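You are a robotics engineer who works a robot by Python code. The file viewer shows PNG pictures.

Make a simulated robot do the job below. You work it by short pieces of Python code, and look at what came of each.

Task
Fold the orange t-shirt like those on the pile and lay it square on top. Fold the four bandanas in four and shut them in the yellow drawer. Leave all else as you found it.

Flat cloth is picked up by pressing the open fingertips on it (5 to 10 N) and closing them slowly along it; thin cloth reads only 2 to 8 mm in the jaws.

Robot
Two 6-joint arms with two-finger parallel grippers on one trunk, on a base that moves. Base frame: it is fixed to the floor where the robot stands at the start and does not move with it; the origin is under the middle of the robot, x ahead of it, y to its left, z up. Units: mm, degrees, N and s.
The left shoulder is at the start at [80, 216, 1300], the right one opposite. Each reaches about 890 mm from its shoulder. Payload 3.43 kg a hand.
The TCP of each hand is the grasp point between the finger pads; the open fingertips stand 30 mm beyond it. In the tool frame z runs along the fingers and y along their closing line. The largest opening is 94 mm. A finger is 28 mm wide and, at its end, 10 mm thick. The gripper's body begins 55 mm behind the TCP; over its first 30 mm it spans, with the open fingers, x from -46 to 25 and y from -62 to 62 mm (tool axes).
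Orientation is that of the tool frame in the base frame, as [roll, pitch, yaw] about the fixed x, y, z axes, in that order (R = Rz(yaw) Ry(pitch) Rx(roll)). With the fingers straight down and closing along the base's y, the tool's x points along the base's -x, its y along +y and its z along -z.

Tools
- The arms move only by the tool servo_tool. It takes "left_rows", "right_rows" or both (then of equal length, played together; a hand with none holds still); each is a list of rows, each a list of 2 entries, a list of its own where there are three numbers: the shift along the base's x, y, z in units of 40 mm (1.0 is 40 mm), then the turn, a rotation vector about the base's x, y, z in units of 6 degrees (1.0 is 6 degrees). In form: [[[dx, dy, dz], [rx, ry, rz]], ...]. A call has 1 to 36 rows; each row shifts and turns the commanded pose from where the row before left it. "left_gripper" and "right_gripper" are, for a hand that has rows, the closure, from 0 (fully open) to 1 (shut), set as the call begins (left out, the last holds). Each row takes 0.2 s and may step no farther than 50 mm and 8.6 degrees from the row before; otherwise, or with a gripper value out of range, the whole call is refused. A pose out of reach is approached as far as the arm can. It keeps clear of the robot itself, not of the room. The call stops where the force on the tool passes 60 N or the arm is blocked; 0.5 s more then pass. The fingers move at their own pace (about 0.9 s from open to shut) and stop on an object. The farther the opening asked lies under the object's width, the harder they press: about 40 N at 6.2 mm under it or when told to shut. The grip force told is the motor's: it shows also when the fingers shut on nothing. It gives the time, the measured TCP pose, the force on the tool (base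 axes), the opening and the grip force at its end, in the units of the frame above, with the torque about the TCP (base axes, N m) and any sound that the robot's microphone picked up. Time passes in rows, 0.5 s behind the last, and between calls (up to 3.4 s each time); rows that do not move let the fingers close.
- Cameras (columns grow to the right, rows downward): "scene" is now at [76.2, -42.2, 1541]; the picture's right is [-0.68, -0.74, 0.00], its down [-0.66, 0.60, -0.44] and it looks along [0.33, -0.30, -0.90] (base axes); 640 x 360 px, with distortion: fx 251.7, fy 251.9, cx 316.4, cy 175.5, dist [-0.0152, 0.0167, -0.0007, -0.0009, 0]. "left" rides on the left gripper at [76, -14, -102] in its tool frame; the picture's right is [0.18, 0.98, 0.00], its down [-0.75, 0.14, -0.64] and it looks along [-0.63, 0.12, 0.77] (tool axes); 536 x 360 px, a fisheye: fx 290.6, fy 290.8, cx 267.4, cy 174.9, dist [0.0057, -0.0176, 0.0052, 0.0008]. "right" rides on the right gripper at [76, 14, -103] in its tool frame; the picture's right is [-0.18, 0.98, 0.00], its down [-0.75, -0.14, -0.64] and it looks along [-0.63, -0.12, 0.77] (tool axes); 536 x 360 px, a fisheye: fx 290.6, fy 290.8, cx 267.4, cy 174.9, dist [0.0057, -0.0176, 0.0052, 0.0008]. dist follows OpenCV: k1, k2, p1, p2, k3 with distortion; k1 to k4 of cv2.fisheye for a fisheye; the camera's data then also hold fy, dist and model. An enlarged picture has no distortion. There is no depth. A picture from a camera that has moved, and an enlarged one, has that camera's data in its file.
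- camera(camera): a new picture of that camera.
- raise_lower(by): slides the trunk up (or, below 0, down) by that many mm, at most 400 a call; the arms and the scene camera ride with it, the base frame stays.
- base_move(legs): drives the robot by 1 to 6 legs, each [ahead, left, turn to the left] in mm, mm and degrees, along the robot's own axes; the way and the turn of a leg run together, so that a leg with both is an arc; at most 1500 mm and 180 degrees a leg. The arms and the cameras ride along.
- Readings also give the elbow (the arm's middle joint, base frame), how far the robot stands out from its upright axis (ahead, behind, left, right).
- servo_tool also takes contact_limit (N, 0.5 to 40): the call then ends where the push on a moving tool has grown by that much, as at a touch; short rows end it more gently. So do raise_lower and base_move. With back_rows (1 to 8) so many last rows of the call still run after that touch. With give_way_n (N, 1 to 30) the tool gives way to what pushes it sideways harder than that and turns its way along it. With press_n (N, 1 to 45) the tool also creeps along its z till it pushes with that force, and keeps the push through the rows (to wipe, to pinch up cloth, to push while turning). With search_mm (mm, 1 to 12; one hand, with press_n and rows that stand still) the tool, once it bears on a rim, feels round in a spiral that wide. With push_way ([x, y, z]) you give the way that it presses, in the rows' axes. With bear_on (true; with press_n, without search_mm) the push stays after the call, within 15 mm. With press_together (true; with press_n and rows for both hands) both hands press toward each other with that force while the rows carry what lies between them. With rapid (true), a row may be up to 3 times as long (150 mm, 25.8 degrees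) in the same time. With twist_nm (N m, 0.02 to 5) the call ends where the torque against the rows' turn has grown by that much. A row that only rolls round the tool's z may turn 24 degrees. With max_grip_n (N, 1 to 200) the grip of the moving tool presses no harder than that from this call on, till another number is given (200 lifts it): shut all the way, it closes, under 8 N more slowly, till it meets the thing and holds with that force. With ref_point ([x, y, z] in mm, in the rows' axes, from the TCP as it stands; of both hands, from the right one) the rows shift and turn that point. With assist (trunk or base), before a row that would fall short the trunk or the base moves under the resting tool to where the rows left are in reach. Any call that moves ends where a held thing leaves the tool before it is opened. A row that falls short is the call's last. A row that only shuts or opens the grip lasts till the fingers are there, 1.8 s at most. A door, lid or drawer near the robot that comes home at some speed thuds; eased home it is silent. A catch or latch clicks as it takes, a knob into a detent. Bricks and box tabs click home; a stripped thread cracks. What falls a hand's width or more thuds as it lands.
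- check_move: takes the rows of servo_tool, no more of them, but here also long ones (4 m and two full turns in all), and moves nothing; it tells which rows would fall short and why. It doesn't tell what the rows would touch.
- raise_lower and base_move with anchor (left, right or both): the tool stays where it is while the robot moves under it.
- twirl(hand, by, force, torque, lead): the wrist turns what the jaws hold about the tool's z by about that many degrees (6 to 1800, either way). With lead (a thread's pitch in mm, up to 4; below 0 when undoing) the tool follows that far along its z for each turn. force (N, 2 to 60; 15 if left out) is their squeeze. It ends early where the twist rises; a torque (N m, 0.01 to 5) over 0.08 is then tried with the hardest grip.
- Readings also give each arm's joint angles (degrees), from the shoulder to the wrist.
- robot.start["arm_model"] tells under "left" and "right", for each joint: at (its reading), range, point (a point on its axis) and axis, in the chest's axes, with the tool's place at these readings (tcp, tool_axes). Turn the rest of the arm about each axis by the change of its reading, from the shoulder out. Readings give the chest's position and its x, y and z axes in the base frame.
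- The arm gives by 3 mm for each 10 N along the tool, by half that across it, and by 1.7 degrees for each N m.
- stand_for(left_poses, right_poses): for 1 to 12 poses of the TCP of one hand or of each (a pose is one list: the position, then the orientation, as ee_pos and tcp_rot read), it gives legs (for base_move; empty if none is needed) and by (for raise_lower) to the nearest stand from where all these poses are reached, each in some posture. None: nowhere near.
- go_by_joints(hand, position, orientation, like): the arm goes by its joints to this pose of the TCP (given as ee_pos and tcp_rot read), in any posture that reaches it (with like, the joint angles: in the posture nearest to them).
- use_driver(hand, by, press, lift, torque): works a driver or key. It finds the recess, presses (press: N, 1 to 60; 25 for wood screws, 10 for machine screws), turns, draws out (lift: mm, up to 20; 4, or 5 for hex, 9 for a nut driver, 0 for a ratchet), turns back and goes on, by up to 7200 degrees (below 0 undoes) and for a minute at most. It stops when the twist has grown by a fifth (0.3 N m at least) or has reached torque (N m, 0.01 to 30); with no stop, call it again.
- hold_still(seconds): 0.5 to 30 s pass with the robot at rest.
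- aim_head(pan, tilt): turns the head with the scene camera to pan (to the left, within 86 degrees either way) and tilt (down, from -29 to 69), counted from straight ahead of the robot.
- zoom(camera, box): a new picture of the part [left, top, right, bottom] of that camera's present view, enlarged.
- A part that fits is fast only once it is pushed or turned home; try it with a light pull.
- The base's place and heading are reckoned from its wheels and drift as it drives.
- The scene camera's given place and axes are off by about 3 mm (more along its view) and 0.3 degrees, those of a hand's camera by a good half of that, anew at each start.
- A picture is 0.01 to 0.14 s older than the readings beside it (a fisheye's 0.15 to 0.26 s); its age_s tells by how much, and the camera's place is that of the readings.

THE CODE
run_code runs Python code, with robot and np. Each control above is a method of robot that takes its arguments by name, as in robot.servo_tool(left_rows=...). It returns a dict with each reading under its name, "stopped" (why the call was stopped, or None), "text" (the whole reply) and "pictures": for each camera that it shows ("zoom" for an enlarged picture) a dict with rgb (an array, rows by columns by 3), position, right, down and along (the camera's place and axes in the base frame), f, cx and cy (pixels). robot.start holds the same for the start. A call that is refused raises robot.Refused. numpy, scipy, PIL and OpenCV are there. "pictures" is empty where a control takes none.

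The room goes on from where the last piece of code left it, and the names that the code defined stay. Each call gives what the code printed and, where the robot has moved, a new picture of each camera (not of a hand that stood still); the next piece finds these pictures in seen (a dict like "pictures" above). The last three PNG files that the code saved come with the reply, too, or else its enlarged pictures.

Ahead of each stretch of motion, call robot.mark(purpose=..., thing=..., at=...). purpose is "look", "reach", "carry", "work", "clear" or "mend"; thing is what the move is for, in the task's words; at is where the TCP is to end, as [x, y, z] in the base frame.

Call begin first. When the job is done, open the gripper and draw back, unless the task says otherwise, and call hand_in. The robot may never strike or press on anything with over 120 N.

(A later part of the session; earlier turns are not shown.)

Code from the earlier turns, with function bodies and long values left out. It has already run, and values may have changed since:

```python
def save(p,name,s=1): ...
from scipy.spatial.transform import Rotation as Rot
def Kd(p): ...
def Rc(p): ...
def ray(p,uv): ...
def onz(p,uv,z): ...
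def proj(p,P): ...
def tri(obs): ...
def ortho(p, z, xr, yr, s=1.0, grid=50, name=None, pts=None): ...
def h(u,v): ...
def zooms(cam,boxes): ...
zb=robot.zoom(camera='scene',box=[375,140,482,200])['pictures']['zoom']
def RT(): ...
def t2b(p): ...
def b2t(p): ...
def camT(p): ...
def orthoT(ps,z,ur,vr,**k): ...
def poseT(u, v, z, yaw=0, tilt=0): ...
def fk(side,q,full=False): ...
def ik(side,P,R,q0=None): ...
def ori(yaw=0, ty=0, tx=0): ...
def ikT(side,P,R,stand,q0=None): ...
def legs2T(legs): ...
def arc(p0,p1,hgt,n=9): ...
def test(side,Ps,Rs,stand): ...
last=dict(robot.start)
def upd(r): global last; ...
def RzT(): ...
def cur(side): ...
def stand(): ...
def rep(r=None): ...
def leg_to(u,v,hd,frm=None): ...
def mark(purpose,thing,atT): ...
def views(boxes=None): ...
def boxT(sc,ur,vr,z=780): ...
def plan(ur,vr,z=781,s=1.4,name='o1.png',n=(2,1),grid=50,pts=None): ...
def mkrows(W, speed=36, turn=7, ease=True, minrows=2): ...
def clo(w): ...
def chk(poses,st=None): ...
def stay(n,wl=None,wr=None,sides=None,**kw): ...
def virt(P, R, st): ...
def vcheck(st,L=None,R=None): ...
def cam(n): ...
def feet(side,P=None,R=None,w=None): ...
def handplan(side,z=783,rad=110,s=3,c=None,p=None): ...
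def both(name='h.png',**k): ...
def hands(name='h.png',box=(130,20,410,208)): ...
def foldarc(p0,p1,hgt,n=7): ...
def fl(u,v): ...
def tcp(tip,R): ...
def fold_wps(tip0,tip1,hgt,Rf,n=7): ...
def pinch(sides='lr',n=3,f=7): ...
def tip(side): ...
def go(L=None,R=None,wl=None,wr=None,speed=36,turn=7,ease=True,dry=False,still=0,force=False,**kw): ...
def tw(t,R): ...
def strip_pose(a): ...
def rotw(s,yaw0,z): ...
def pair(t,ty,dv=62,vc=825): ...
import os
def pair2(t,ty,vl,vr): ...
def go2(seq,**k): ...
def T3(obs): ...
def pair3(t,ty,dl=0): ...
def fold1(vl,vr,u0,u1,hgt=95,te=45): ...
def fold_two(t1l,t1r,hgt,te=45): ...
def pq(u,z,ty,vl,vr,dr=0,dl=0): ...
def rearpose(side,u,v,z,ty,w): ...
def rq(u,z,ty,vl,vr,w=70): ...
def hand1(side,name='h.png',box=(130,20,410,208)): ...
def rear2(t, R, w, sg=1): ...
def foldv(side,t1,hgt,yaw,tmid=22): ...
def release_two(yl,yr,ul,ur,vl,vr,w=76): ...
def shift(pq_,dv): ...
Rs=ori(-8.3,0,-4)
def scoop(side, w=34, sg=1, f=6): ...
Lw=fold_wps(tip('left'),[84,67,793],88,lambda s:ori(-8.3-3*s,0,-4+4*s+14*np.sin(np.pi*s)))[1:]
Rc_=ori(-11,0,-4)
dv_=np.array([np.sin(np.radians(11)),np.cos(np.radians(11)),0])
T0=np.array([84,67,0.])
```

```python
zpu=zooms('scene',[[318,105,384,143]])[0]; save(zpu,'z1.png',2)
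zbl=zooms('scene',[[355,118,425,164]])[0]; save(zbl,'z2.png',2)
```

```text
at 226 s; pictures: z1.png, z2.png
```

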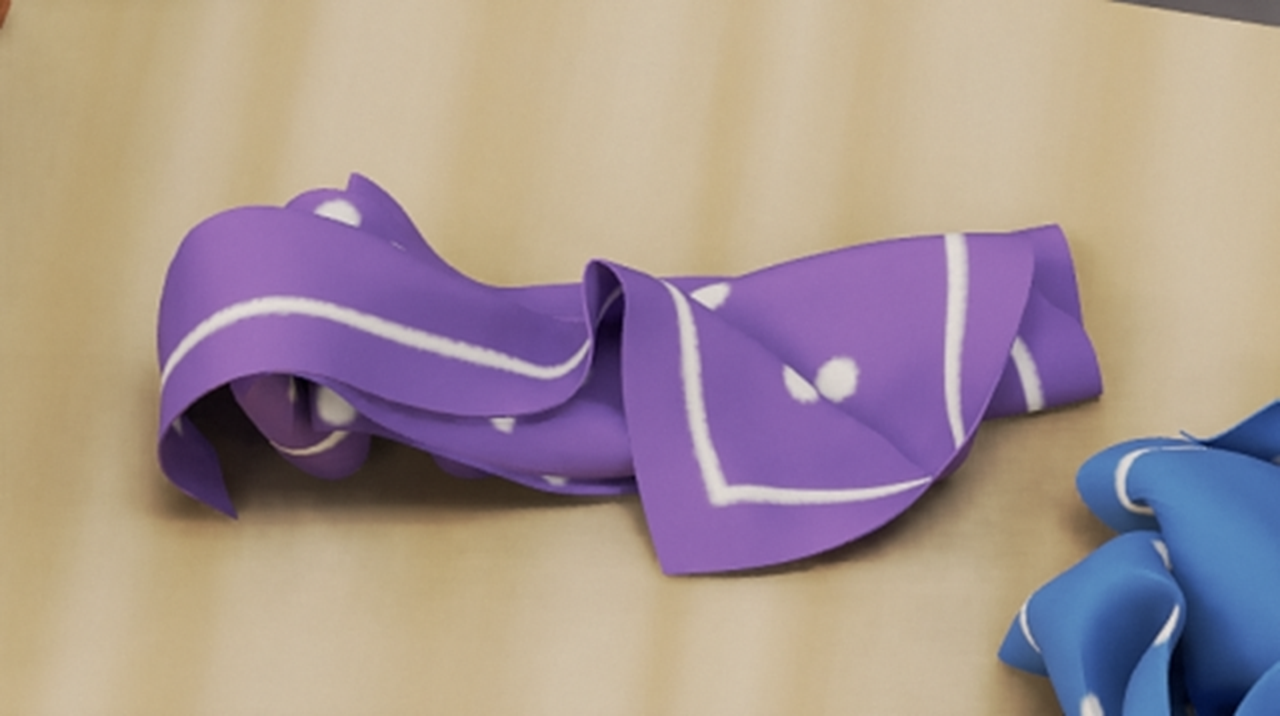

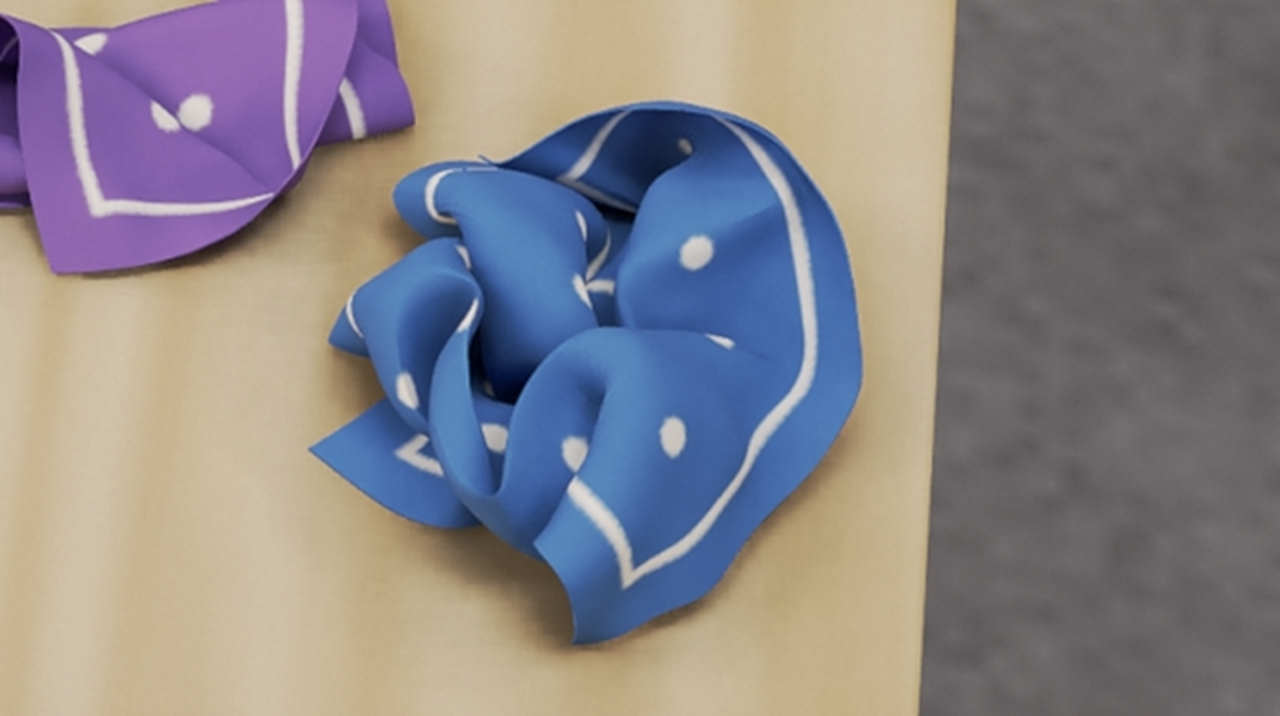

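```python
def chain(pairs,p1,p2):
    X=[]
    for a,b in pairs:
        x,e=tri([(p1,h(*a)),(p2,h(*b))]); X.append(b2t(x)); print(b2t(x).round(),e[0])
    X=np.array(X); print('len',np.linalg.norm(np.diff(X,axis=0),axis=1).sum().round()); return X
print('purple')
Xp=chain([((668,575),(459,351)),((627,400),(430,250)),((600,262),(411,172)),((570,400),(400,243)),((480,415),(350,250)),((300,372),(245,212)),((190,410),(170,240)),((161,460),(156,275)),((236,518),(191,313))],zpu,zb)
print('white corner',b2t(tri([(zpu,h(718,496)),(zb,h(492,308))])[0]))
print('blue')
Xb=chain([((575,645),(912,601)),((715,590),(1010,565)),((862,380),(1094,420)),((810,175),(1045,285)),((660,101),(925,234)),((500,162),(795,280))],zbl,zb)
print('C white',b2t(tri([(zbl,h(628,585)),(zb,h(953,549))])[0]),'C2',b2t(tri([(zbl,h(535,543)),(zb,h(880,516))])[0]))
print('D',b2t(tri([(zbl,h(310,450)),(zb,h(677,469))])[0]),'F',b2t(tri([(zbl,h(330,345)),(zb,h(674,402))])[0]))
```

```text
purple
[481. 234. 776.] 1.9
[511. 250. 798.] 1.8
[535. 262. 815.] 1.7
[502. 263. 806.] 2.1
[492. 282. 806.] 1.6
[484. 324. 822.] 2.6
[484. 348. 803.] 2.4
[475. 351. 794.] 1.0
[477. 334. 775.] 1.8
len 242.0
white corner [494.9 225.6 788.3]
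blue
[383.  84. 783.] 1.6
[405.  51. 787.] 2.1
[467.  22. 806.] 2.9
[511.  43. 829.] 0.8
[524.  84. 833.] 0.6
[518. 120. 807.] 1.3
len 255.0
C white [391.9  76.3 801.7] C2 [395.9 101.8 807.3]
D [433.4 158.3 778.7] F [470.1 156.9 778. ]
at 226 s; pictures: none, as the robot has not moved
```

```python
mark('reach','purple bandana: its free corner',[490,232,850])
r=go(L=[([88,76,860],Rc_),([150,250,940],ori(-5,10)),([190,440,1010],ori(0,35))],R=[([90,-170,900],ori(85)),([190,-10,950],ori(70,12)),([270,135,985],ori(58,22))],wr=30,speed=38)
r=upd(robot.base_move(legs=[leg_to(-178,322,0)])); rep(r)
r=upd(robot.raise_lower(by=-100)); rep(r)
r=go(R=[([470,228,872],ori(58,4)),([488,234,858],ori(58))],speed=30)
save(handplan('right',z=785,c=[500,240],rad=90,s=4),'h.png'); os.remove('/tmp/_t.png')
zr=zooms('right',[[160,30,380,220]])[0]; save(zr,'z1.png',1.6)
```

```text
l P=[ 189.5  439.9 1009.8] z=[0.57, -0.0, -0.82] y=[0.0, 1.0, 0.0] F=[ 1.2 -0.3  0.1] w=75.8 g=0 q=[-2, -6, 0, 127, -1, -86, 2]
r P=[269.5 133.7 984.8] z=[0.38, 0.0, -0.93] y=[-0.79, 0.52, -0.32] F=[-0.5  1.3 -0.5] w=30.4 g=0 q=[-16, 14, 0, 102, -6, -94, -45]
stand [-296.3  237.    -0.2 1411.9] t=229.6
  left joints allow a turn about the tool's z of: [170.0, -170.0] | right joints allow a turn about the tool's z of: [210.0, -120.0]
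l P=[ 307.7  526.9 1008.9] z=[0.57, 0.0, -0.82] y=[-0.0, 1.0, 0.0] F=[-0.2  0.4  1.4] w=75.8 g=0 q=[-2, -6, 0, 127, -1, -86, 2]
r P=[389.5 221.5 984. ] z=[0.37, 0.01, -0.93] y=[-0.79, 0.52, -0.32] F=[-0.5  1.   0.1] w=30.4 g=0 q=[-16, 14, 0, 102, -6, -94, -45]
stand [-176.3  321.6    0.1 1411.8] t=231.8
l P=[305.9 526.  910.4] z=[0.57, 0.0, -0.82] y=[-0.0, 1.0, 0.0] F=[ 1.1 -1.4  0.3] w=75.8 g=0 q=[-2, -6, 0, 127, -1, -86, 2]
r P=[388.2 220.5 885.6] z=[0.38, 0.01, -0.93] y=[-0.79, 0.52, -0.32] F=[-0.5  0.2 -0.4] w=30.4 g=0 q=[-16, 14, 0, 102, -6, -95, -45]
stand [-178.5  320.5    0.1 1311.7] t=233.6
l P=[305.7 525.9 910. ] z=[0.57, 0.0, -0.82] y=[-0.0, 1.0, 0.0] F=[ 0.8 -1.7  0.4] w=75.8 g=0 q=[-2, -6, 0, 127, -1, -86, 2]
r P=[487.2 234.1 857.5] z=[-0.0, -0.0, -1.0] y=[-0.85, 0.53, -0.0] F=[ 0.1 -0.2 -0.4] w=30.4 g=0 q=[-12, 45, 0, 49, 0, -94, -46]
stand [-178.9  320.3    0.1 1311.7] t=235.1
  right joints allow a turn about the tool's z of: [210.0, -120.0]
at 235 s; pictures: scene, right, left, h.png, z1.png
```

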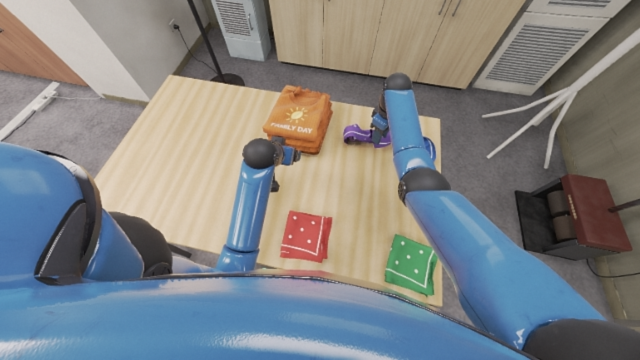

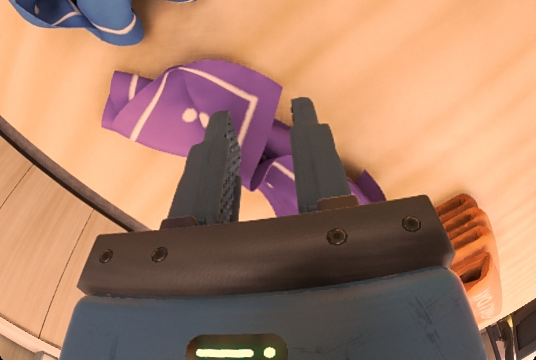

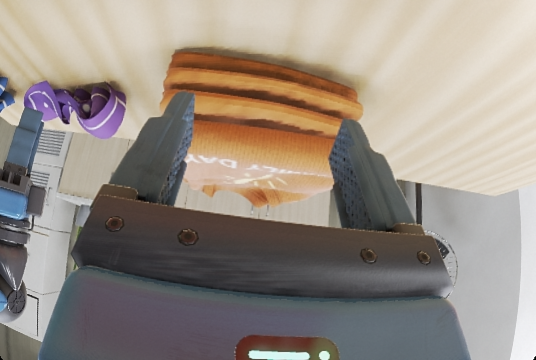

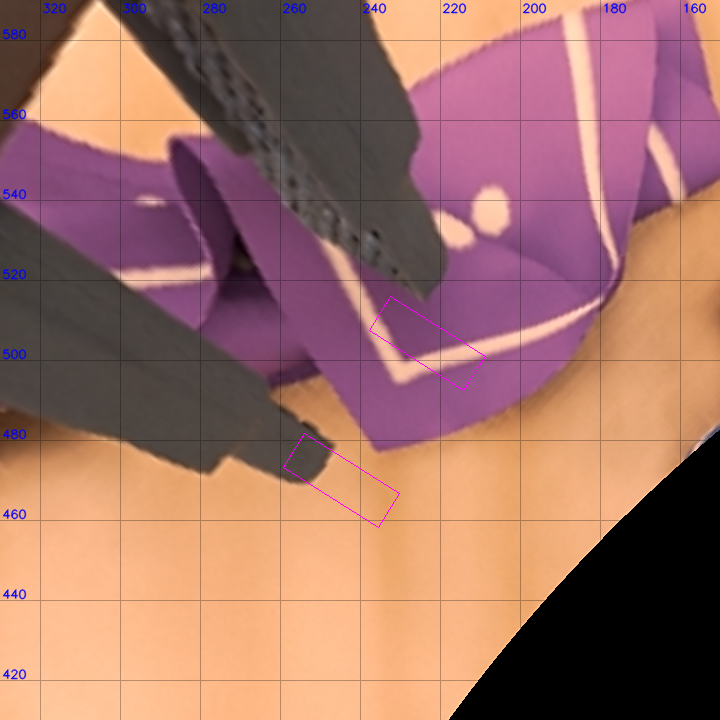

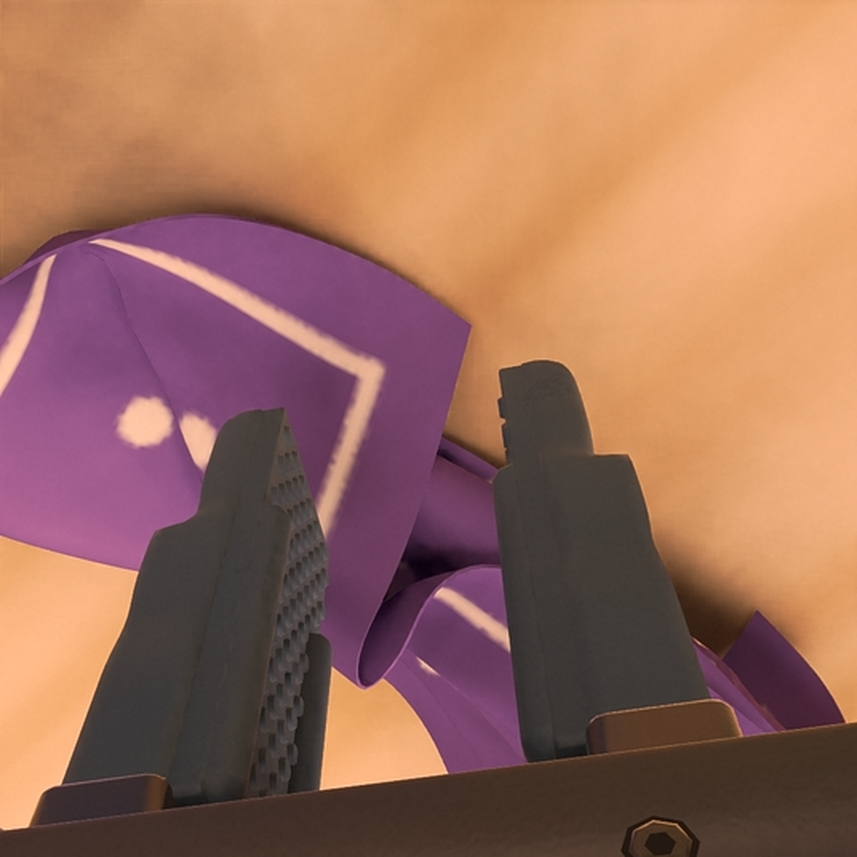

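```python
zl=zooms('left',[[20,60,150,160]])[0]; save(zl['rgb'][::-1,::-1].copy(),'z1.png',1.8)
zs_=zooms('scene',[[335,112,385,152]])[0]; save(zs_,'z2.png',2)
```

```text
at 235 s; pictures: z1.png, z2.png
```

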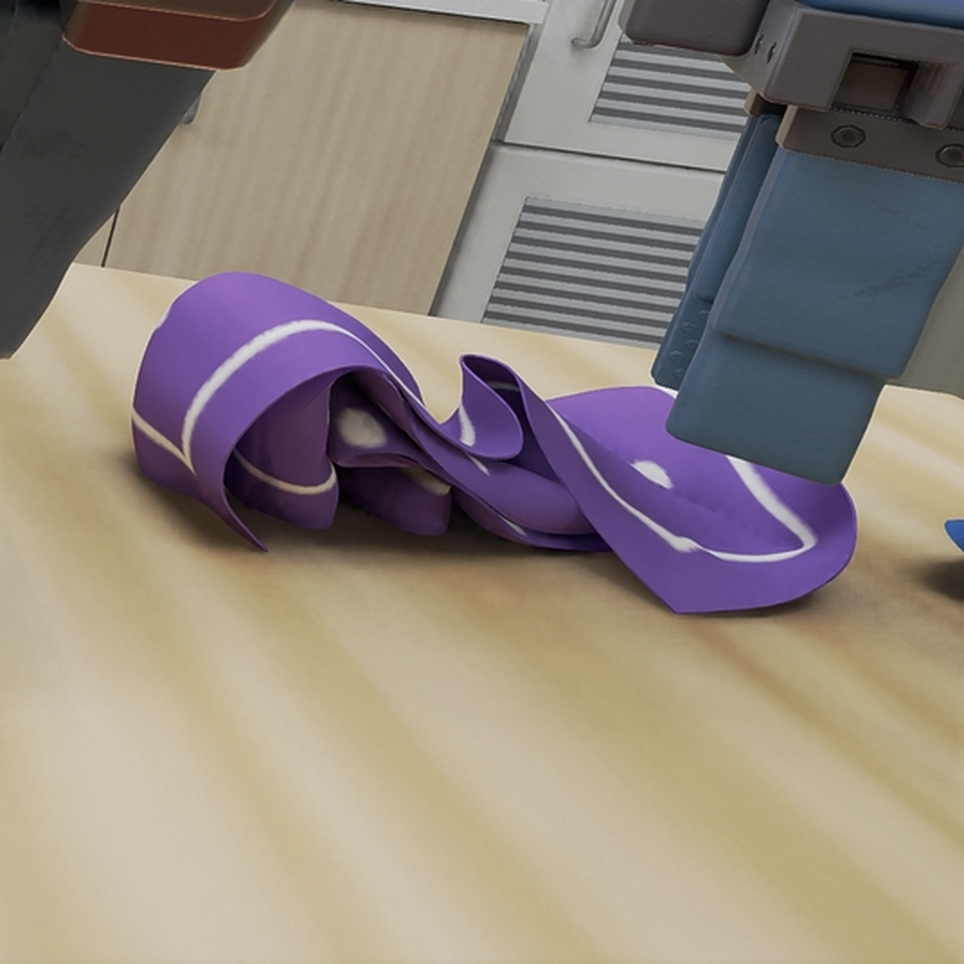

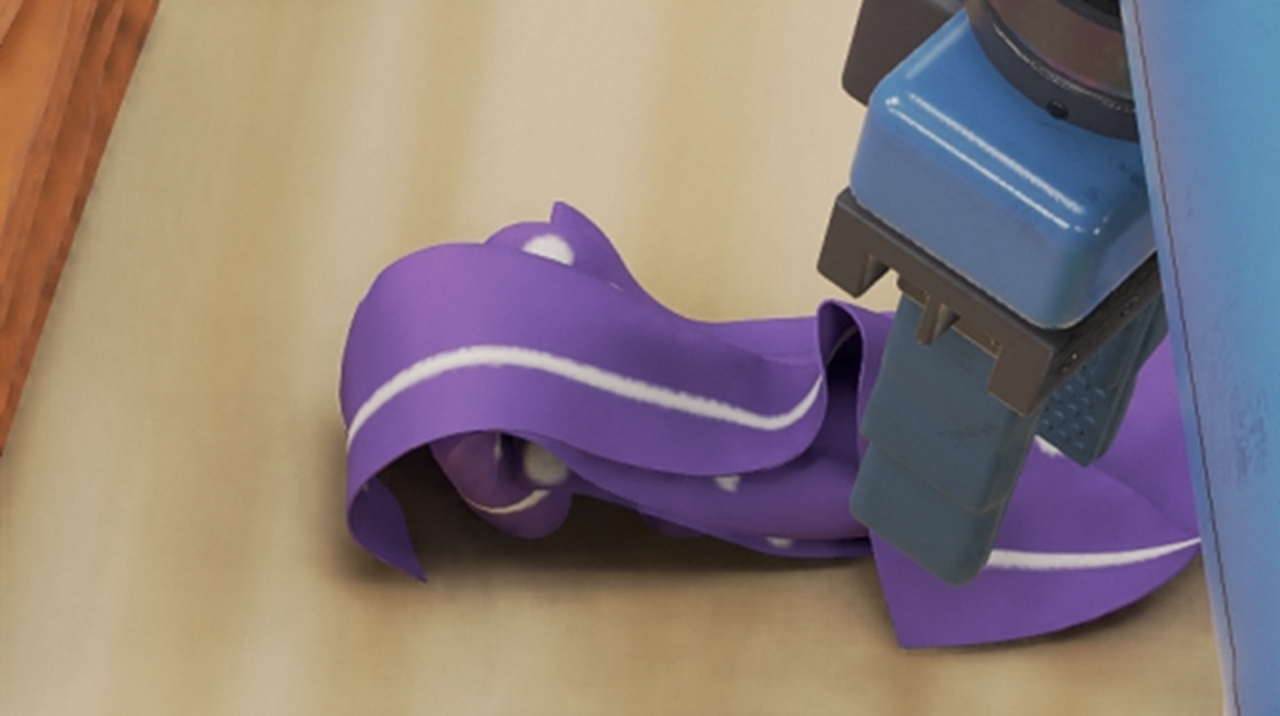

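```python
def flp(u,v,s): return (535-u/s,535-v/s)
print('A tip'); T3([(zl,flp(267,551,1.8)),(zs_,h(427,581))])
print('A side'); T3([(zl,flp(222,490,1.8)),(zs_,h(349,515))])
print('arch top'); T3([(zl,flp(345,368,1.8)),(zs_,h(480,431))])
print('white top'); T3([(zl,flp(310,324,1.8)),(zs_,h(490,354))])
print('inner fold white'); T3([(zl,flp(305,491,1.8)),(zs_,h(505,509))])
print('B tip'); T3([(zl,flp(677,612,1.8)),(zs_,h(901,647))])
print('white corner',b2t(onz(zl,flp(190,468,1.8),792)),b2t(onz(zl,flp(190,468,1.8),786)))
def oriy(yaw,lean): 
    # upright tool at yaw, leaned about its own x so the +y fingertip is lower by lean degrees
    return ori(yaw)*Rot.from_euler('x',lean,degrees=True)
Rb=oriy(72,4); print(Rb.apply([[0,15,30],[0,-15,30]]))
mark('reach','purple bandana: pinch its free corner',[487,234,811])
r=go(R=[tw([486.5,234.5,800],Rb),tw([486.5,234.5,784],Rb)],speed=12)
r=scoop('right',30,1)
hand1('right')
```

```text
A tip
[476.1 333.4 776.5] [2.1, 2.1]
A side
[475.  350.7 793.7] [0.4, 0.4]
arch top
[475.7 329.1 830.4] [2.6, 2.6]
white top
[492.2 330.2 834.2] [2.8, 2.8]
inner fold white
[489.5 320.5 788. ] [2.5, 2.5]
B tip
[479.8 234.2 777.1] [2.0, 2.0]
white corner [487.8 353.3 792. ] [499.3 347.4 786. ]
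[[-12.2   4.  -31. ]
 [ 16.2  -5.3 -28.9]]
l P=[306.  526.1 909.8] z=[0.57, 0.0, -0.82] y=[-0.0, 1.0, 0.0] F=[ 1.5 -1.6  1.6] w=75.8 g=0 q=[-2, -6, 0, 127, -1, -86, 2]
r P=[485.1 235.  813.9] z=[0.06, -0.02, -1.0] y=[-0.95, 0.31, -0.07] F=[ 0.1  0.9 -0.8] w=30.4 g=0 q=[-13, 42, 0, 46, -2, -85, -59]
stand [-178.3  320.5    0.1 1311.6] t=236.5
  right joints allow a turn about the tool's z of: [230.0, -110.0]
l P=[305.9 525.9 909.9] z=[0.57, 0.0, -0.82] y=[-0.0, 1.0, 0.0] F=[ 1.  -0.6  1.2] w=75.8 g=0 q=[-2, -6, 0, 127, -1, -86, 2]
r P=[487.  234.9 811.8] z=[0.07, -0.02, -1.0] y=[-0.95, 0.31, -0.07] F=[2.2 0.5 6.5] w=29.3 g=0 q=[-13, 42, 0, 45, -2, -84, -59]
stand [-178.6  320.4    0.1 1311.7] t=238.0
  right joints allow a turn about the tool's z of: [230.0, -110.0]
l P=[305.5 526.  910.1] z=[0.57, 0.0, -0.82] y=[-0.0, 1.0, 0.0] F=[ 1.6 -0.5  1.9] w=75.8 g=0 q=[-2, -6, 0, 127, -1, -86, 2]
r P=[500.1 231.2 812.1] z=[0.07, -0.02, -1.0] y=[-0.95, 0.31, -0.07] F=[1.3 0.6 4.3] w=2.1 g=17 q=[-12, 46, 0, 38, -2, -80, -59]
stand [-179.1  320.5    0.1 1311.7] t=240.2
  right joints allow a turn about the tool's z of: [230.0, -110.0]
at 240 s; pictures: scene, right, h.png
```

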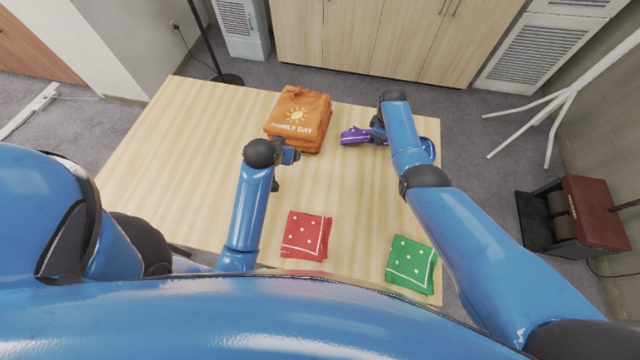

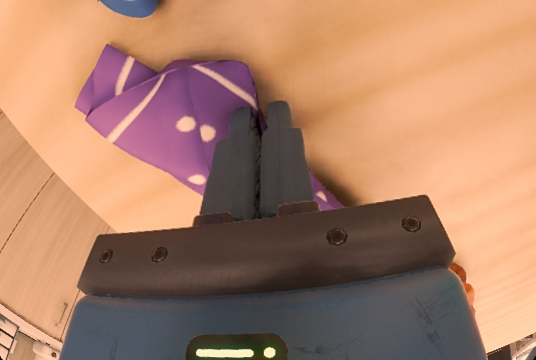

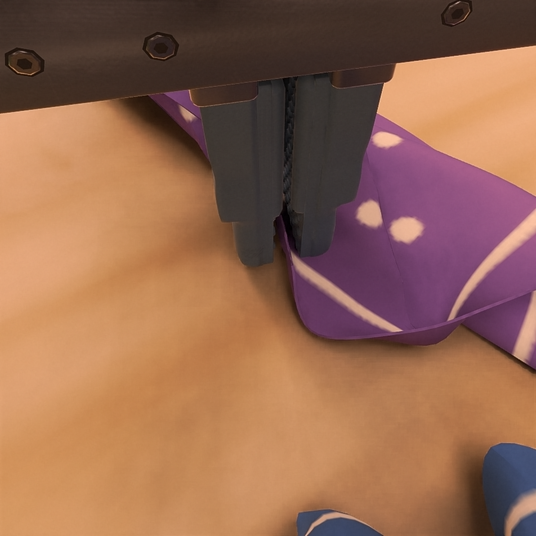

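```python
zl=zooms('left',[[20,60,150,160]])[0]; save(zl['rgb'][::-1,::-1].copy(),'z1.png',1.8)
zs_=zooms('scene',[[335,112,385,152]])[0]; save(zs_,'z2.png',2)
```

```text
at 240 s; pictures: z1.png, z2.png
```

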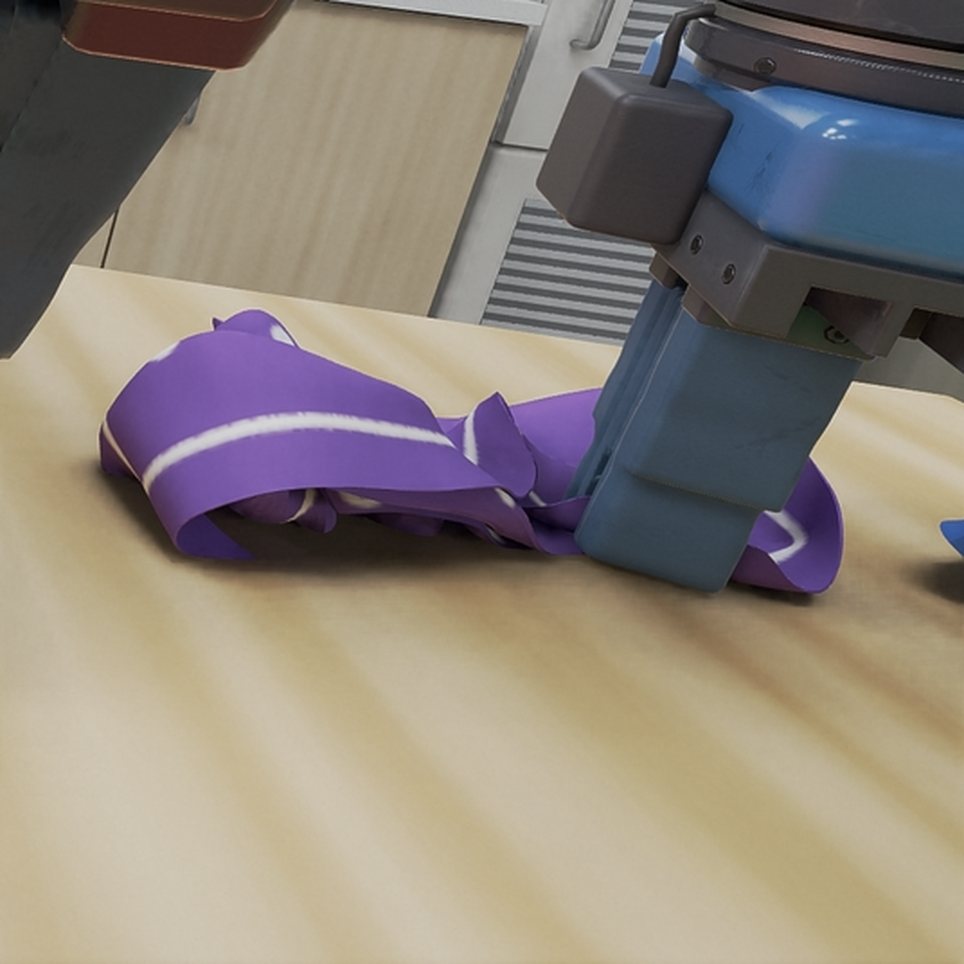

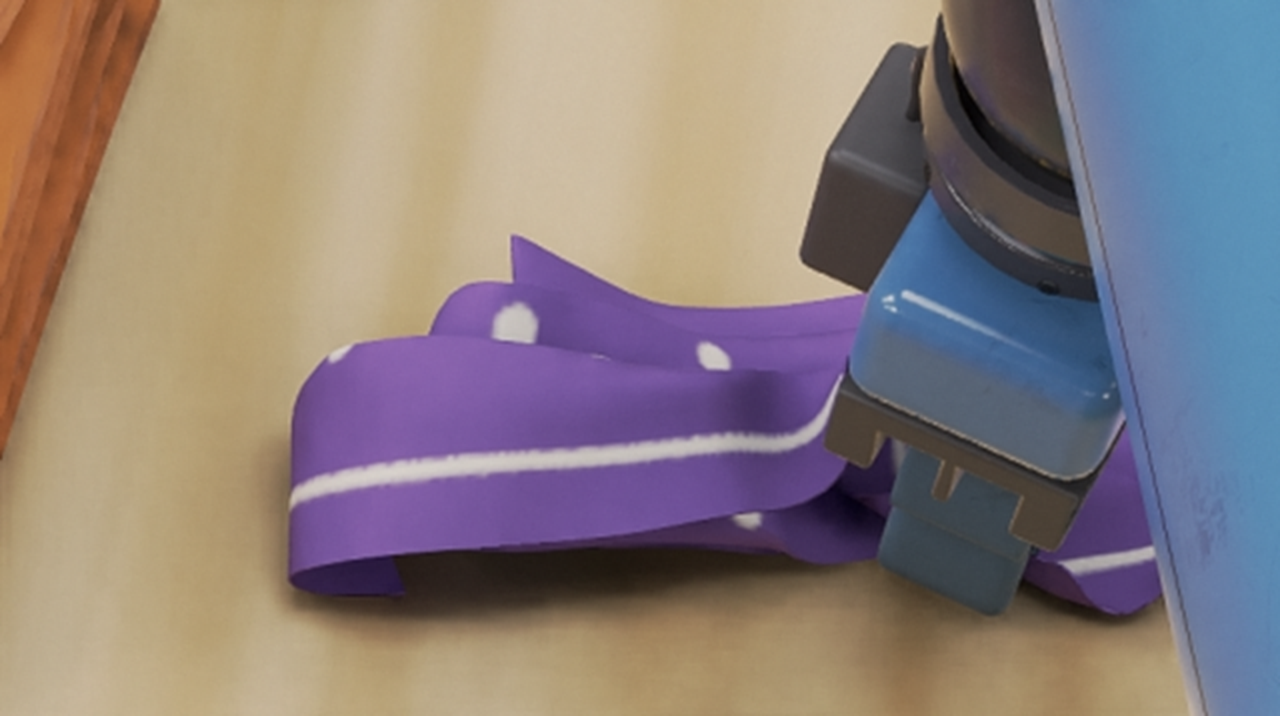

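```python
print('loop'); T3([(zl,flp(176,541,1.8)),(zs_,h(290,580))])
print('tip'); T3([(zl,flp(253,558,1.8)),(zs_,h(404,595))])
print('white'); T3([(zl,flp(146,484,1.8)),(zs_,h(292,498))])
Ra=oriy(0,4)
mark('reach','purple bandana: its second corner',[480,356,840])
r=go(L=[([335,425,915],ori(0,24)),([430,362,885],ori(0,8)),tw([480,355,815],Ra)],R=[cur('right')[0]+[0,0,1],cur('right')[0]+[0,-3,6],cur('right')[0]+[0,-8,10]],wl=30,speed=30)
save(handplan('left',z=785,c=[485,345],rad=70,s=5),'h.png'); os.remove('/tmp/_t.png')
hand1('left','z1.png')
```

```text
loop
[466.5 361.3 781. ] [1.6, 1.6]
tip
[472.6 338.  775.5] [2.5, 2.5]
white
[482.9 364.1 786.6] [1.5, 1.5]
l P=[481.1 356.7 844.8] z=[-0.0, -0.07, -1.0] y=[-0.0, 1.0, -0.07] F=[ 0.6 -1.1 -1.8] w=30.2 g=0 q=[-16, 46, 0, 45, 4, -89, 16]
r P=[498.4 223.7 818.1] z=[0.06, -0.02, -1.0] y=[-0.95, 0.31, -0.07] F=[ 1.4  1.2 -0.3] w=2.1 g=17 q=[-12, 45, 0, 42, -2, -83, -60]
stand [-178.1  320.5    0.1 1311.7] t=242.9
  left joints allow a turn about the tool's z of: [180.0, -60.0] | right joints allow a turn about the tool's z of: [230.0, -110.0]
at 243 s; pictures: scene, right, left, h.png, z1.png
```

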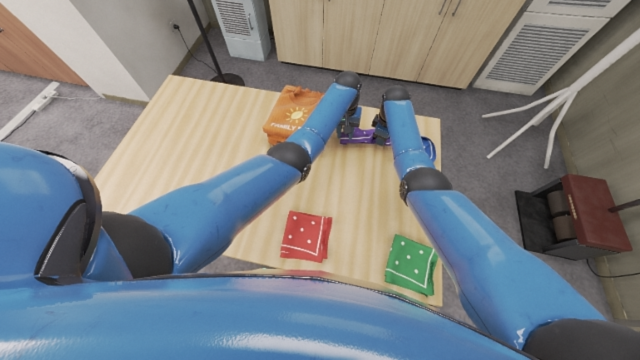

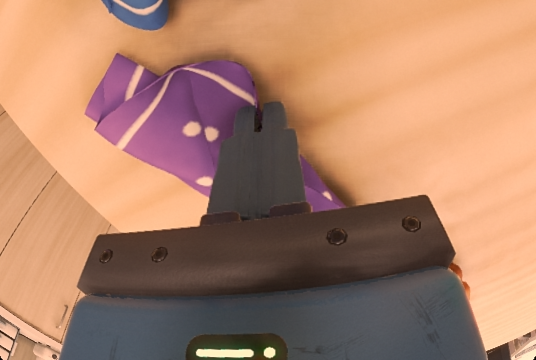

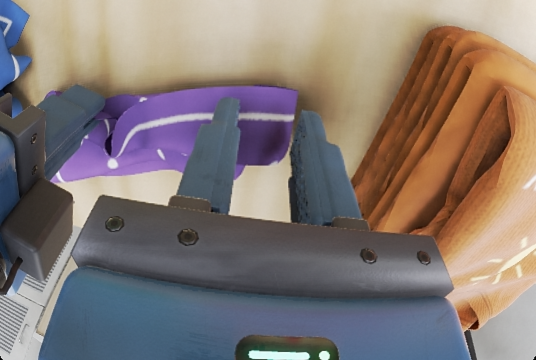

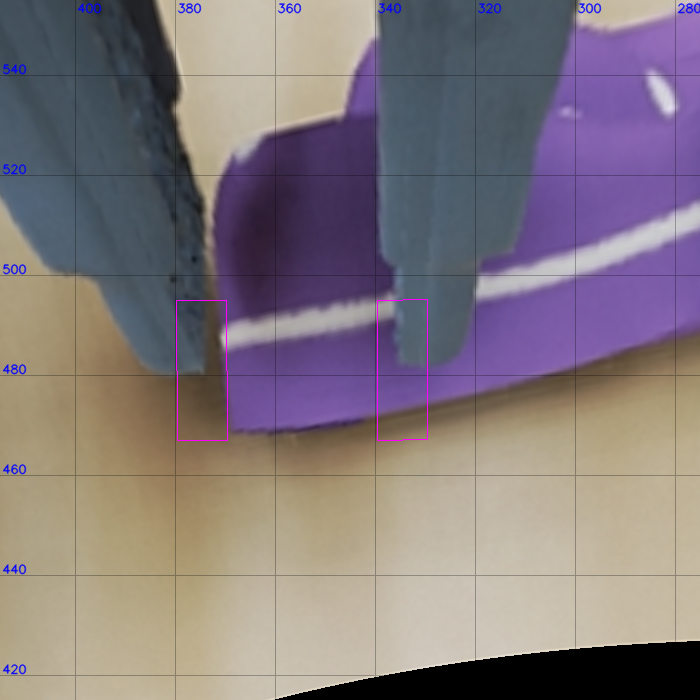

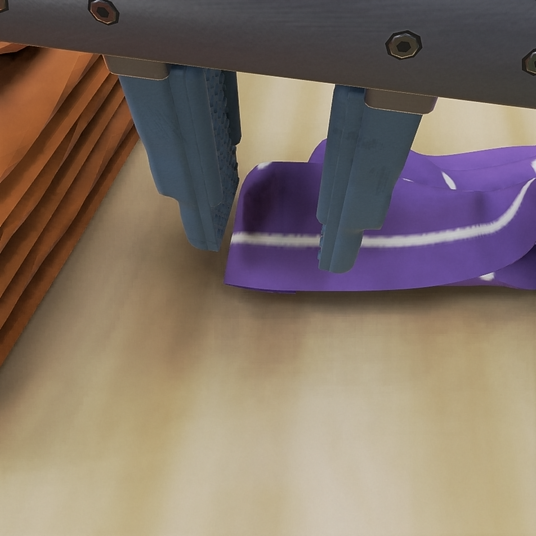

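```python
r=go(L=[tw([481,360,802],Ra),tw([481,360.5,784],Ra)],speed=10)
r=scoop('left',30,1)
hands()
```

```text
l P=[480.5 362.7 814.2] z=[-0.0, -0.07, -1.0] y=[0.01, 1.0, -0.07] F=[-1.6 -0.6 -0.6] w=30.2 g=0 q=[-16, 47, 0, 37, 4, -83, 15]
r P=[498.3 223.8 818.2] z=[0.06, -0.02, -1.0] y=[-0.95, 0.31, -0.07] F=[ 1.5  1.1 -0.3] w=2.1 g=17 q=[-12, 45, 0, 42, -2, -83, -60]
stand [-178.3  320.4    0.1 1311.7] t=244.2
  left joints allow a turn about the tool's z of: [180.0, -150.0]
l P=[480.8 362.5 811. ] z=[0.0, -0.07, -1.0] y=[0.01, 1.0, -0.07] F=[0.6 0.1 5.9] w=30.2 g=0 q=[-16, 47, 0, 35, 4, -81, 14]
r P=[497.3 223.9 819.1] z=[0.07, -0.02, -1.0] y=[-0.95, 0.31, -0.07] F=[1.4 1.3 0.2] w=2.1 g=17 q=[-12, 45, 0, 42, -2, -83, -60]
stand [-180.   320.6    0.1 1311.8] t=245.0
  left joints allow a turn about the tool's z of: [180.0, -150.0]
l P=[481.9 347.8 811.7] z=[0.0, -0.07, -1.0] y=[0.01, 1.0, -0.07] F=[ 0.6 -0.8  7.3] w=9.8 g=11 q=[-17, 49, 0, 31, 4, -79, 16]
r P=[497.6 223.6 818.9] z=[0.07, -0.02, -1.0] y=[-0.95, 0.31, -0.07] F=[1.4 1.4 0. ] w=2.1 g=18 q=[-12, 45, 0, 42, -2, -83, -60]
stand [-179.5  320.3    0.1 1311.7] t=247.3
  left joints allow a turn about the tool's z of: [180.0, -150.0]
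at 247 s; pictures: scene, left, h.png
```

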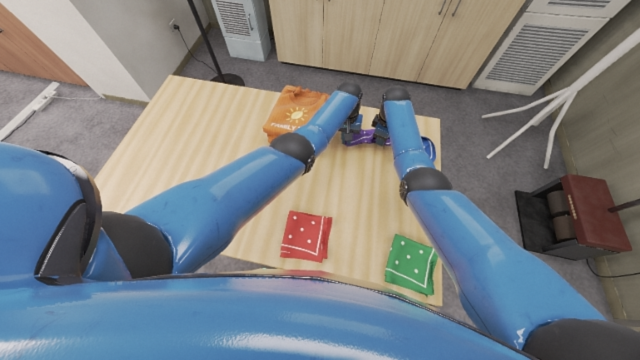

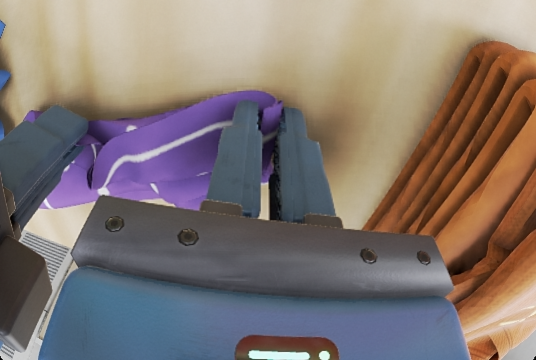

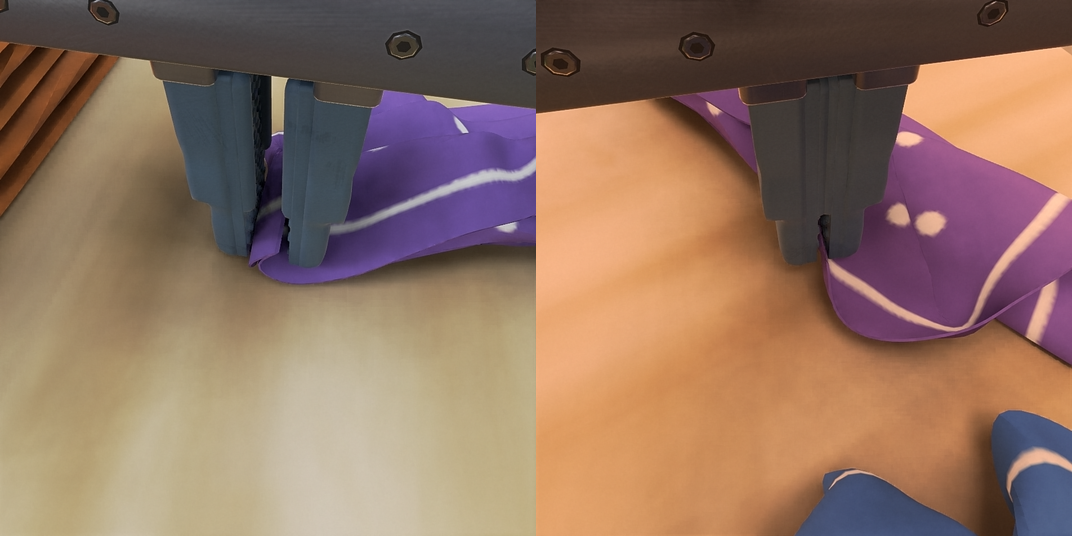

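```python
r=stay(2,wl=0,wr=0,max_grip_n=20)
Lw=[tw([478,347,825],ori(0,2)),tw([440,360,910],ori(0,18)),tw([385,395,1000],ori(0,38))]
Rw=[tw([495,220,828],ori(78,2)),tw([445,205,910],ori(105,18)),tw([385,190,1000],ori(130,38))]
mark('work','purple bandana: lift and spread it',[367,395,1150])
r=go(L=Lw,R=Rw,speed=26,turn=7)
r=upd(robot.raise_lower(by=125)); rep(r)
hands(box=(0,0,536,360))
save(zooms('scene',[[270,80,450,230]])[0],'z1.png',1.6)
```

```text
l P=[481.7 348.4 811.6] z=[0.01, -0.07, -1.0] y=[0.01, 1.0, -0.07] F=[-0.   0.1  7. ] w=3.8 g=19 q=[-17, 49, 0, 33, 4, -80, 16]
r P=[498.3 223.3 818.6] z=[0.07, -0.02, -1.0] y=[-0.95, 0.31, -0.07] F=[ 0.9  1.3 -0.1] w=2.1 g=20 q=[-12, 45, 0, 41, -2, -83, -60]
stand [-179.2  320.5    0.1 1311.7] t=249.1
  left joints allow a turn about the tool's z of: [180.0, -150.0] | right joints allow a turn about the tool's z of: [230.0, -110.0]
l P=[ 364.6  390.9 1021.5] z=[0.61, -0.02, -0.79] y=[0.01, 1.0, -0.02] F=[  1.4 -19.8  -0.5] w=2.9 g=20 q=[-23, 15, 0, 124, -13, -102, 15]
r P=[ 365.9  194.8 1024. ] z=[0.62, 0.02, -0.79] y=[-0.59, -0.65, -0.48] F=[-1.  16.3 -2.6] w=2.1 g=20 q=[-14, 12, 0, 127, -8, -102, -121]
stand [-178.4  320.4    0.1 1311.7] t=252.0
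  left joints allow a turn about the tool's z of: [180.0, -150.0] | right joints allow a turn about the tool's z of: [290.0, -50.0]
l P=[ 364.9  390.4 1145.4] z=[0.61, -0.02, -0.79] y=[0.01, 1.0, -0.02] F=[  1.2 -15.8  -0.5] w=2.9 g=20 q=[-23, 15, 0, 124, -13, -102, 16]
r P=[ 366.   194.5 1148.5] z=[0.62, 0.02, -0.79] y=[-0.59, -0.65, -0.48] F=[ 0.1 16.1 -0.6] w=2.1 g=20 q=[-14, 12, 0, 127, -8, -102, -121]
stand [-178.4  320.4    0.1 1436.9] t=254.1
at 254 s; pictures: scene, right, left, h.png, z1.png
```

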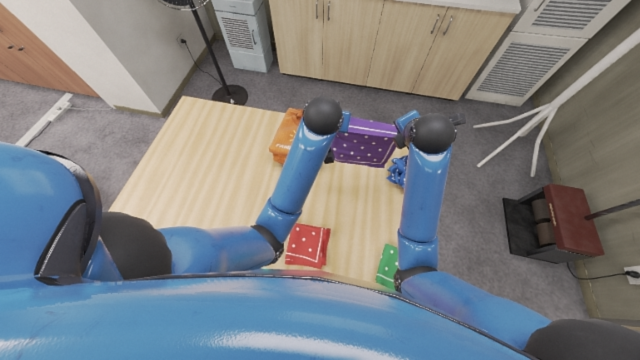

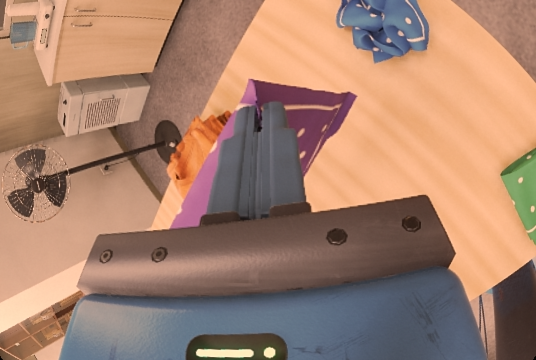

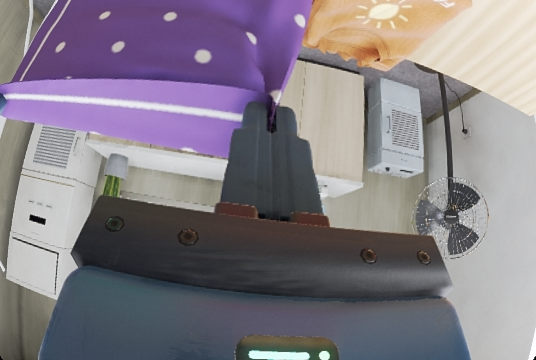

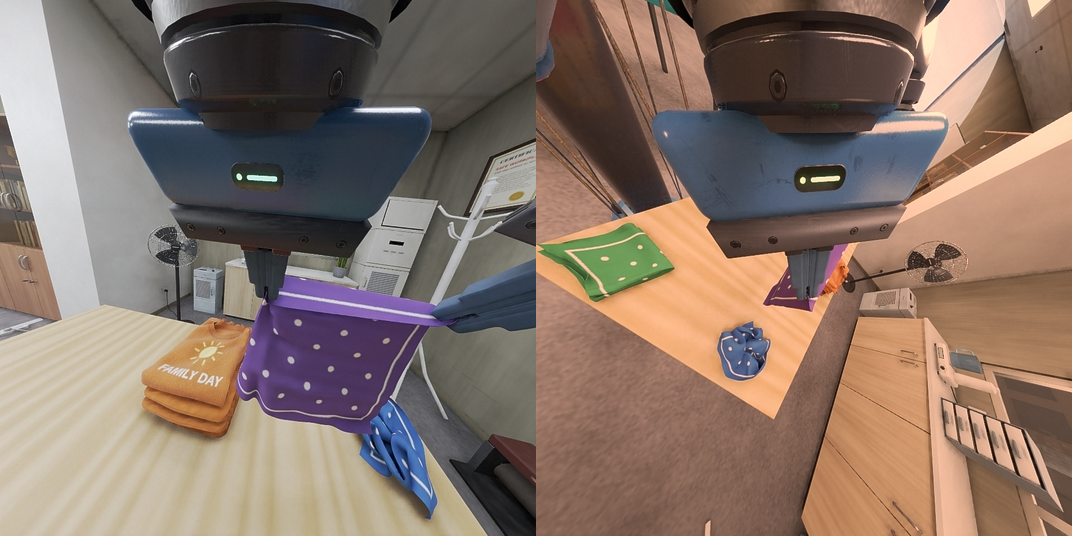

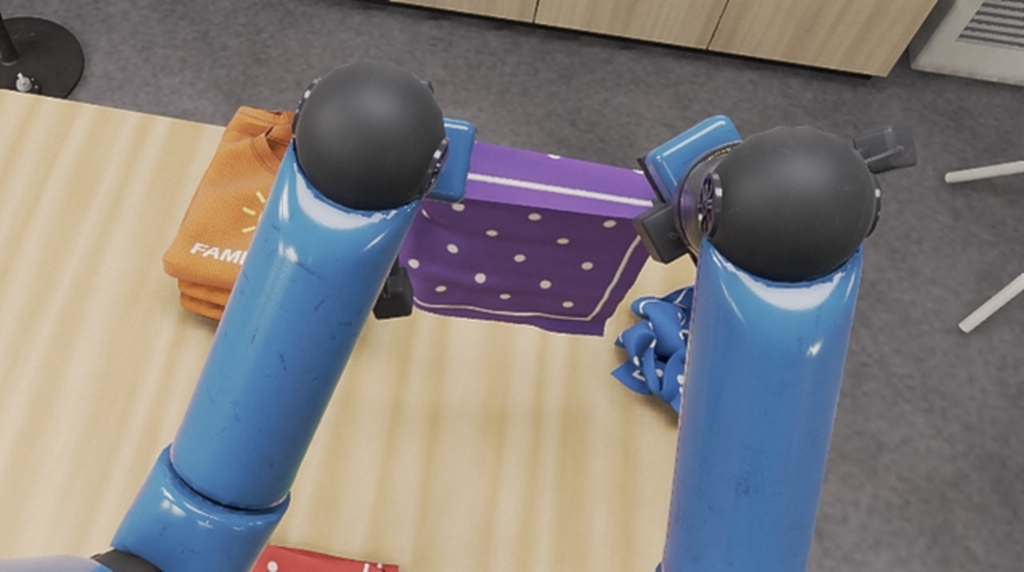

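```python
tl,tr=tip('left'),tip('right'); print(tl,tr)
mark('carry','purple bandana: to the free table top',[200,770,1140])
r=go(L=[tw(tl+[-10,-5,0],ori(0,39)),tw(tl+[-70,-5,-8],ori(0,42))],R=[tw(tr+[-10,4,0],ori(130,39)),tw(tr+[-70,4,-8],ori(130,42))],speed=20)
r=upd(robot.base_move(legs=[leg_to(-290,700,0)])); rep(r)
print(tip('left'),tip('right'))
hand1('left',box=(0,0,536,360))
```

```text
[ 383.2  389.8 1121.7] [ 384.6  195.2 1124.9]
l P=[ 292.8  387.8 1136.4] z=[0.67, 0.01, -0.74] y=[-0.01, 1.0, 0.0] F=[ 2.6 -7.5 -0.6] w=2.9 g=20 q=[-30, 3, 0, 135, -20, -100, 20]
r P=[ 295.   197.  1139.5] z=[0.66, -0.01, -0.75] y=[-0.58, -0.64, -0.5] F=[-0.5  8.  -1.1] w=2.1 g=21 q=[-20, 0, 0, 139, -14, -100, -117]
stand [-178.4  320.3    0.1 1437. ] t=256.0
  left joints allow a turn about the tool's z of: [190.0, -150.0] | right joints allow a turn about the tool's z of: [280.0, -50.0]
l P=[ 182.6  770.3 1136.8] z=[0.67, 0.01, -0.74] y=[-0.01, 1.0, -0.0] F=[ 1.7 -6.1 -0.3] w=2.9 g=20 q=[-30, 3, 0, 135, -20, -100, 20]
r P=[ 185.   579.6 1140.4] z=[0.67, -0.01, -0.75] y=[-0.57, -0.65, -0.5] F=[-0.5  8.8 -0.9] w=2.1 g=20 q=[-20, 0, 0, 139, -14, -100, -117]
stand [-288.6  701.2    0.4 1437. ] t=258.9
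[ 202.6  770.6 1114.5] [ 205.   579.2 1118. ]
at 259 s; pictures: scene, right, left, h.png
```

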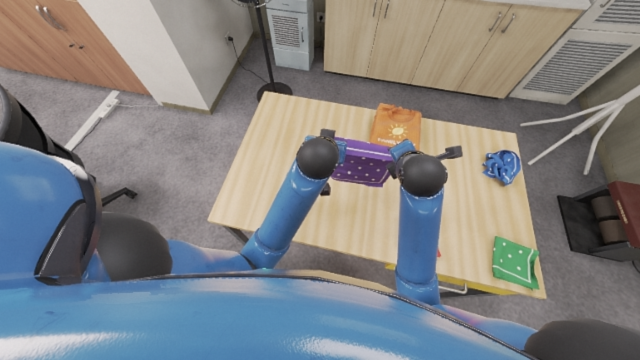

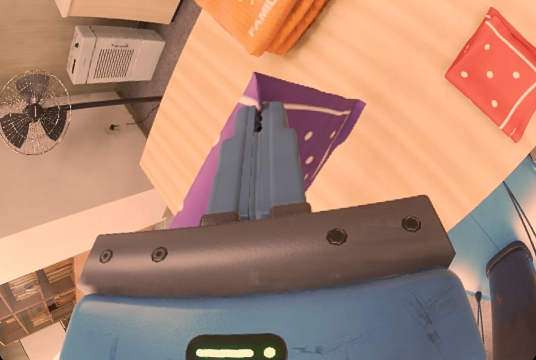

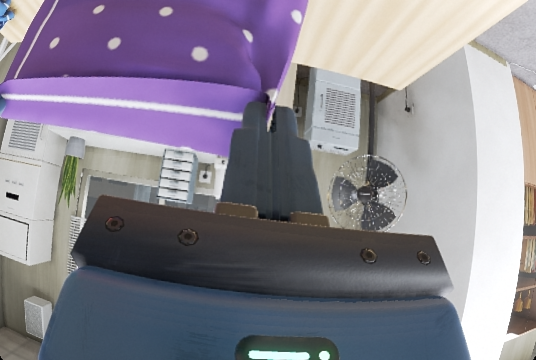

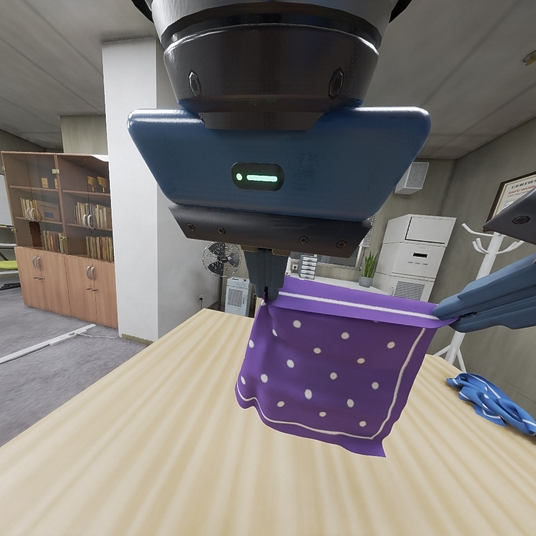

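```python
VL,VR=770,586
def lq(u,z,ty,vl=VL,vr=VR): return tw([u,vl,z],ori(0,ty)),tw([u,vr,z],ori(130,ty))
seq=[lq(270,1095,40),lq(305,1050,36),lq(270,1010,30),lq(195,935,20),lq(120,855,8),lq(70,803,0),lq(48,789,0)]
mark('carry','purple bandana: lay it flat',[48,VL,819])
r=go2(seq,speed=28)
hands(box=(0,0,536,360))
raw=plan((-40,400),(440,900),z=782,s=2,n=(1,1))
```

```text
l P=[ 48.4 767.7 819.5] z=[0.0, -0.0, -1.0] y=[0.0, 1.0, -0.0] F=[ 2.1 -1.1  1.1] w=2.9 g=19 q=[-30, -9, 0, 97, 0, -88, 30]
r P=[ 48.5 583.1 818.6] z=[0.0, 0.01, -1.0] y=[-0.77, -0.64, -0.01] F=[0.5 0.8 0.6] w=2.1 g=20 q=[-21, -12, 0, 100, 0, -87, -109]
stand [-288.4  697.8    0.4 1437. ] t=263.3
  left joints allow a turn about the tool's z of: [200.0, -140.0] | right joints allow a turn about the tool's z of: [280.0, -60.0]
at 264 s; pictures: scene, right, left, h.png, o1.png
```

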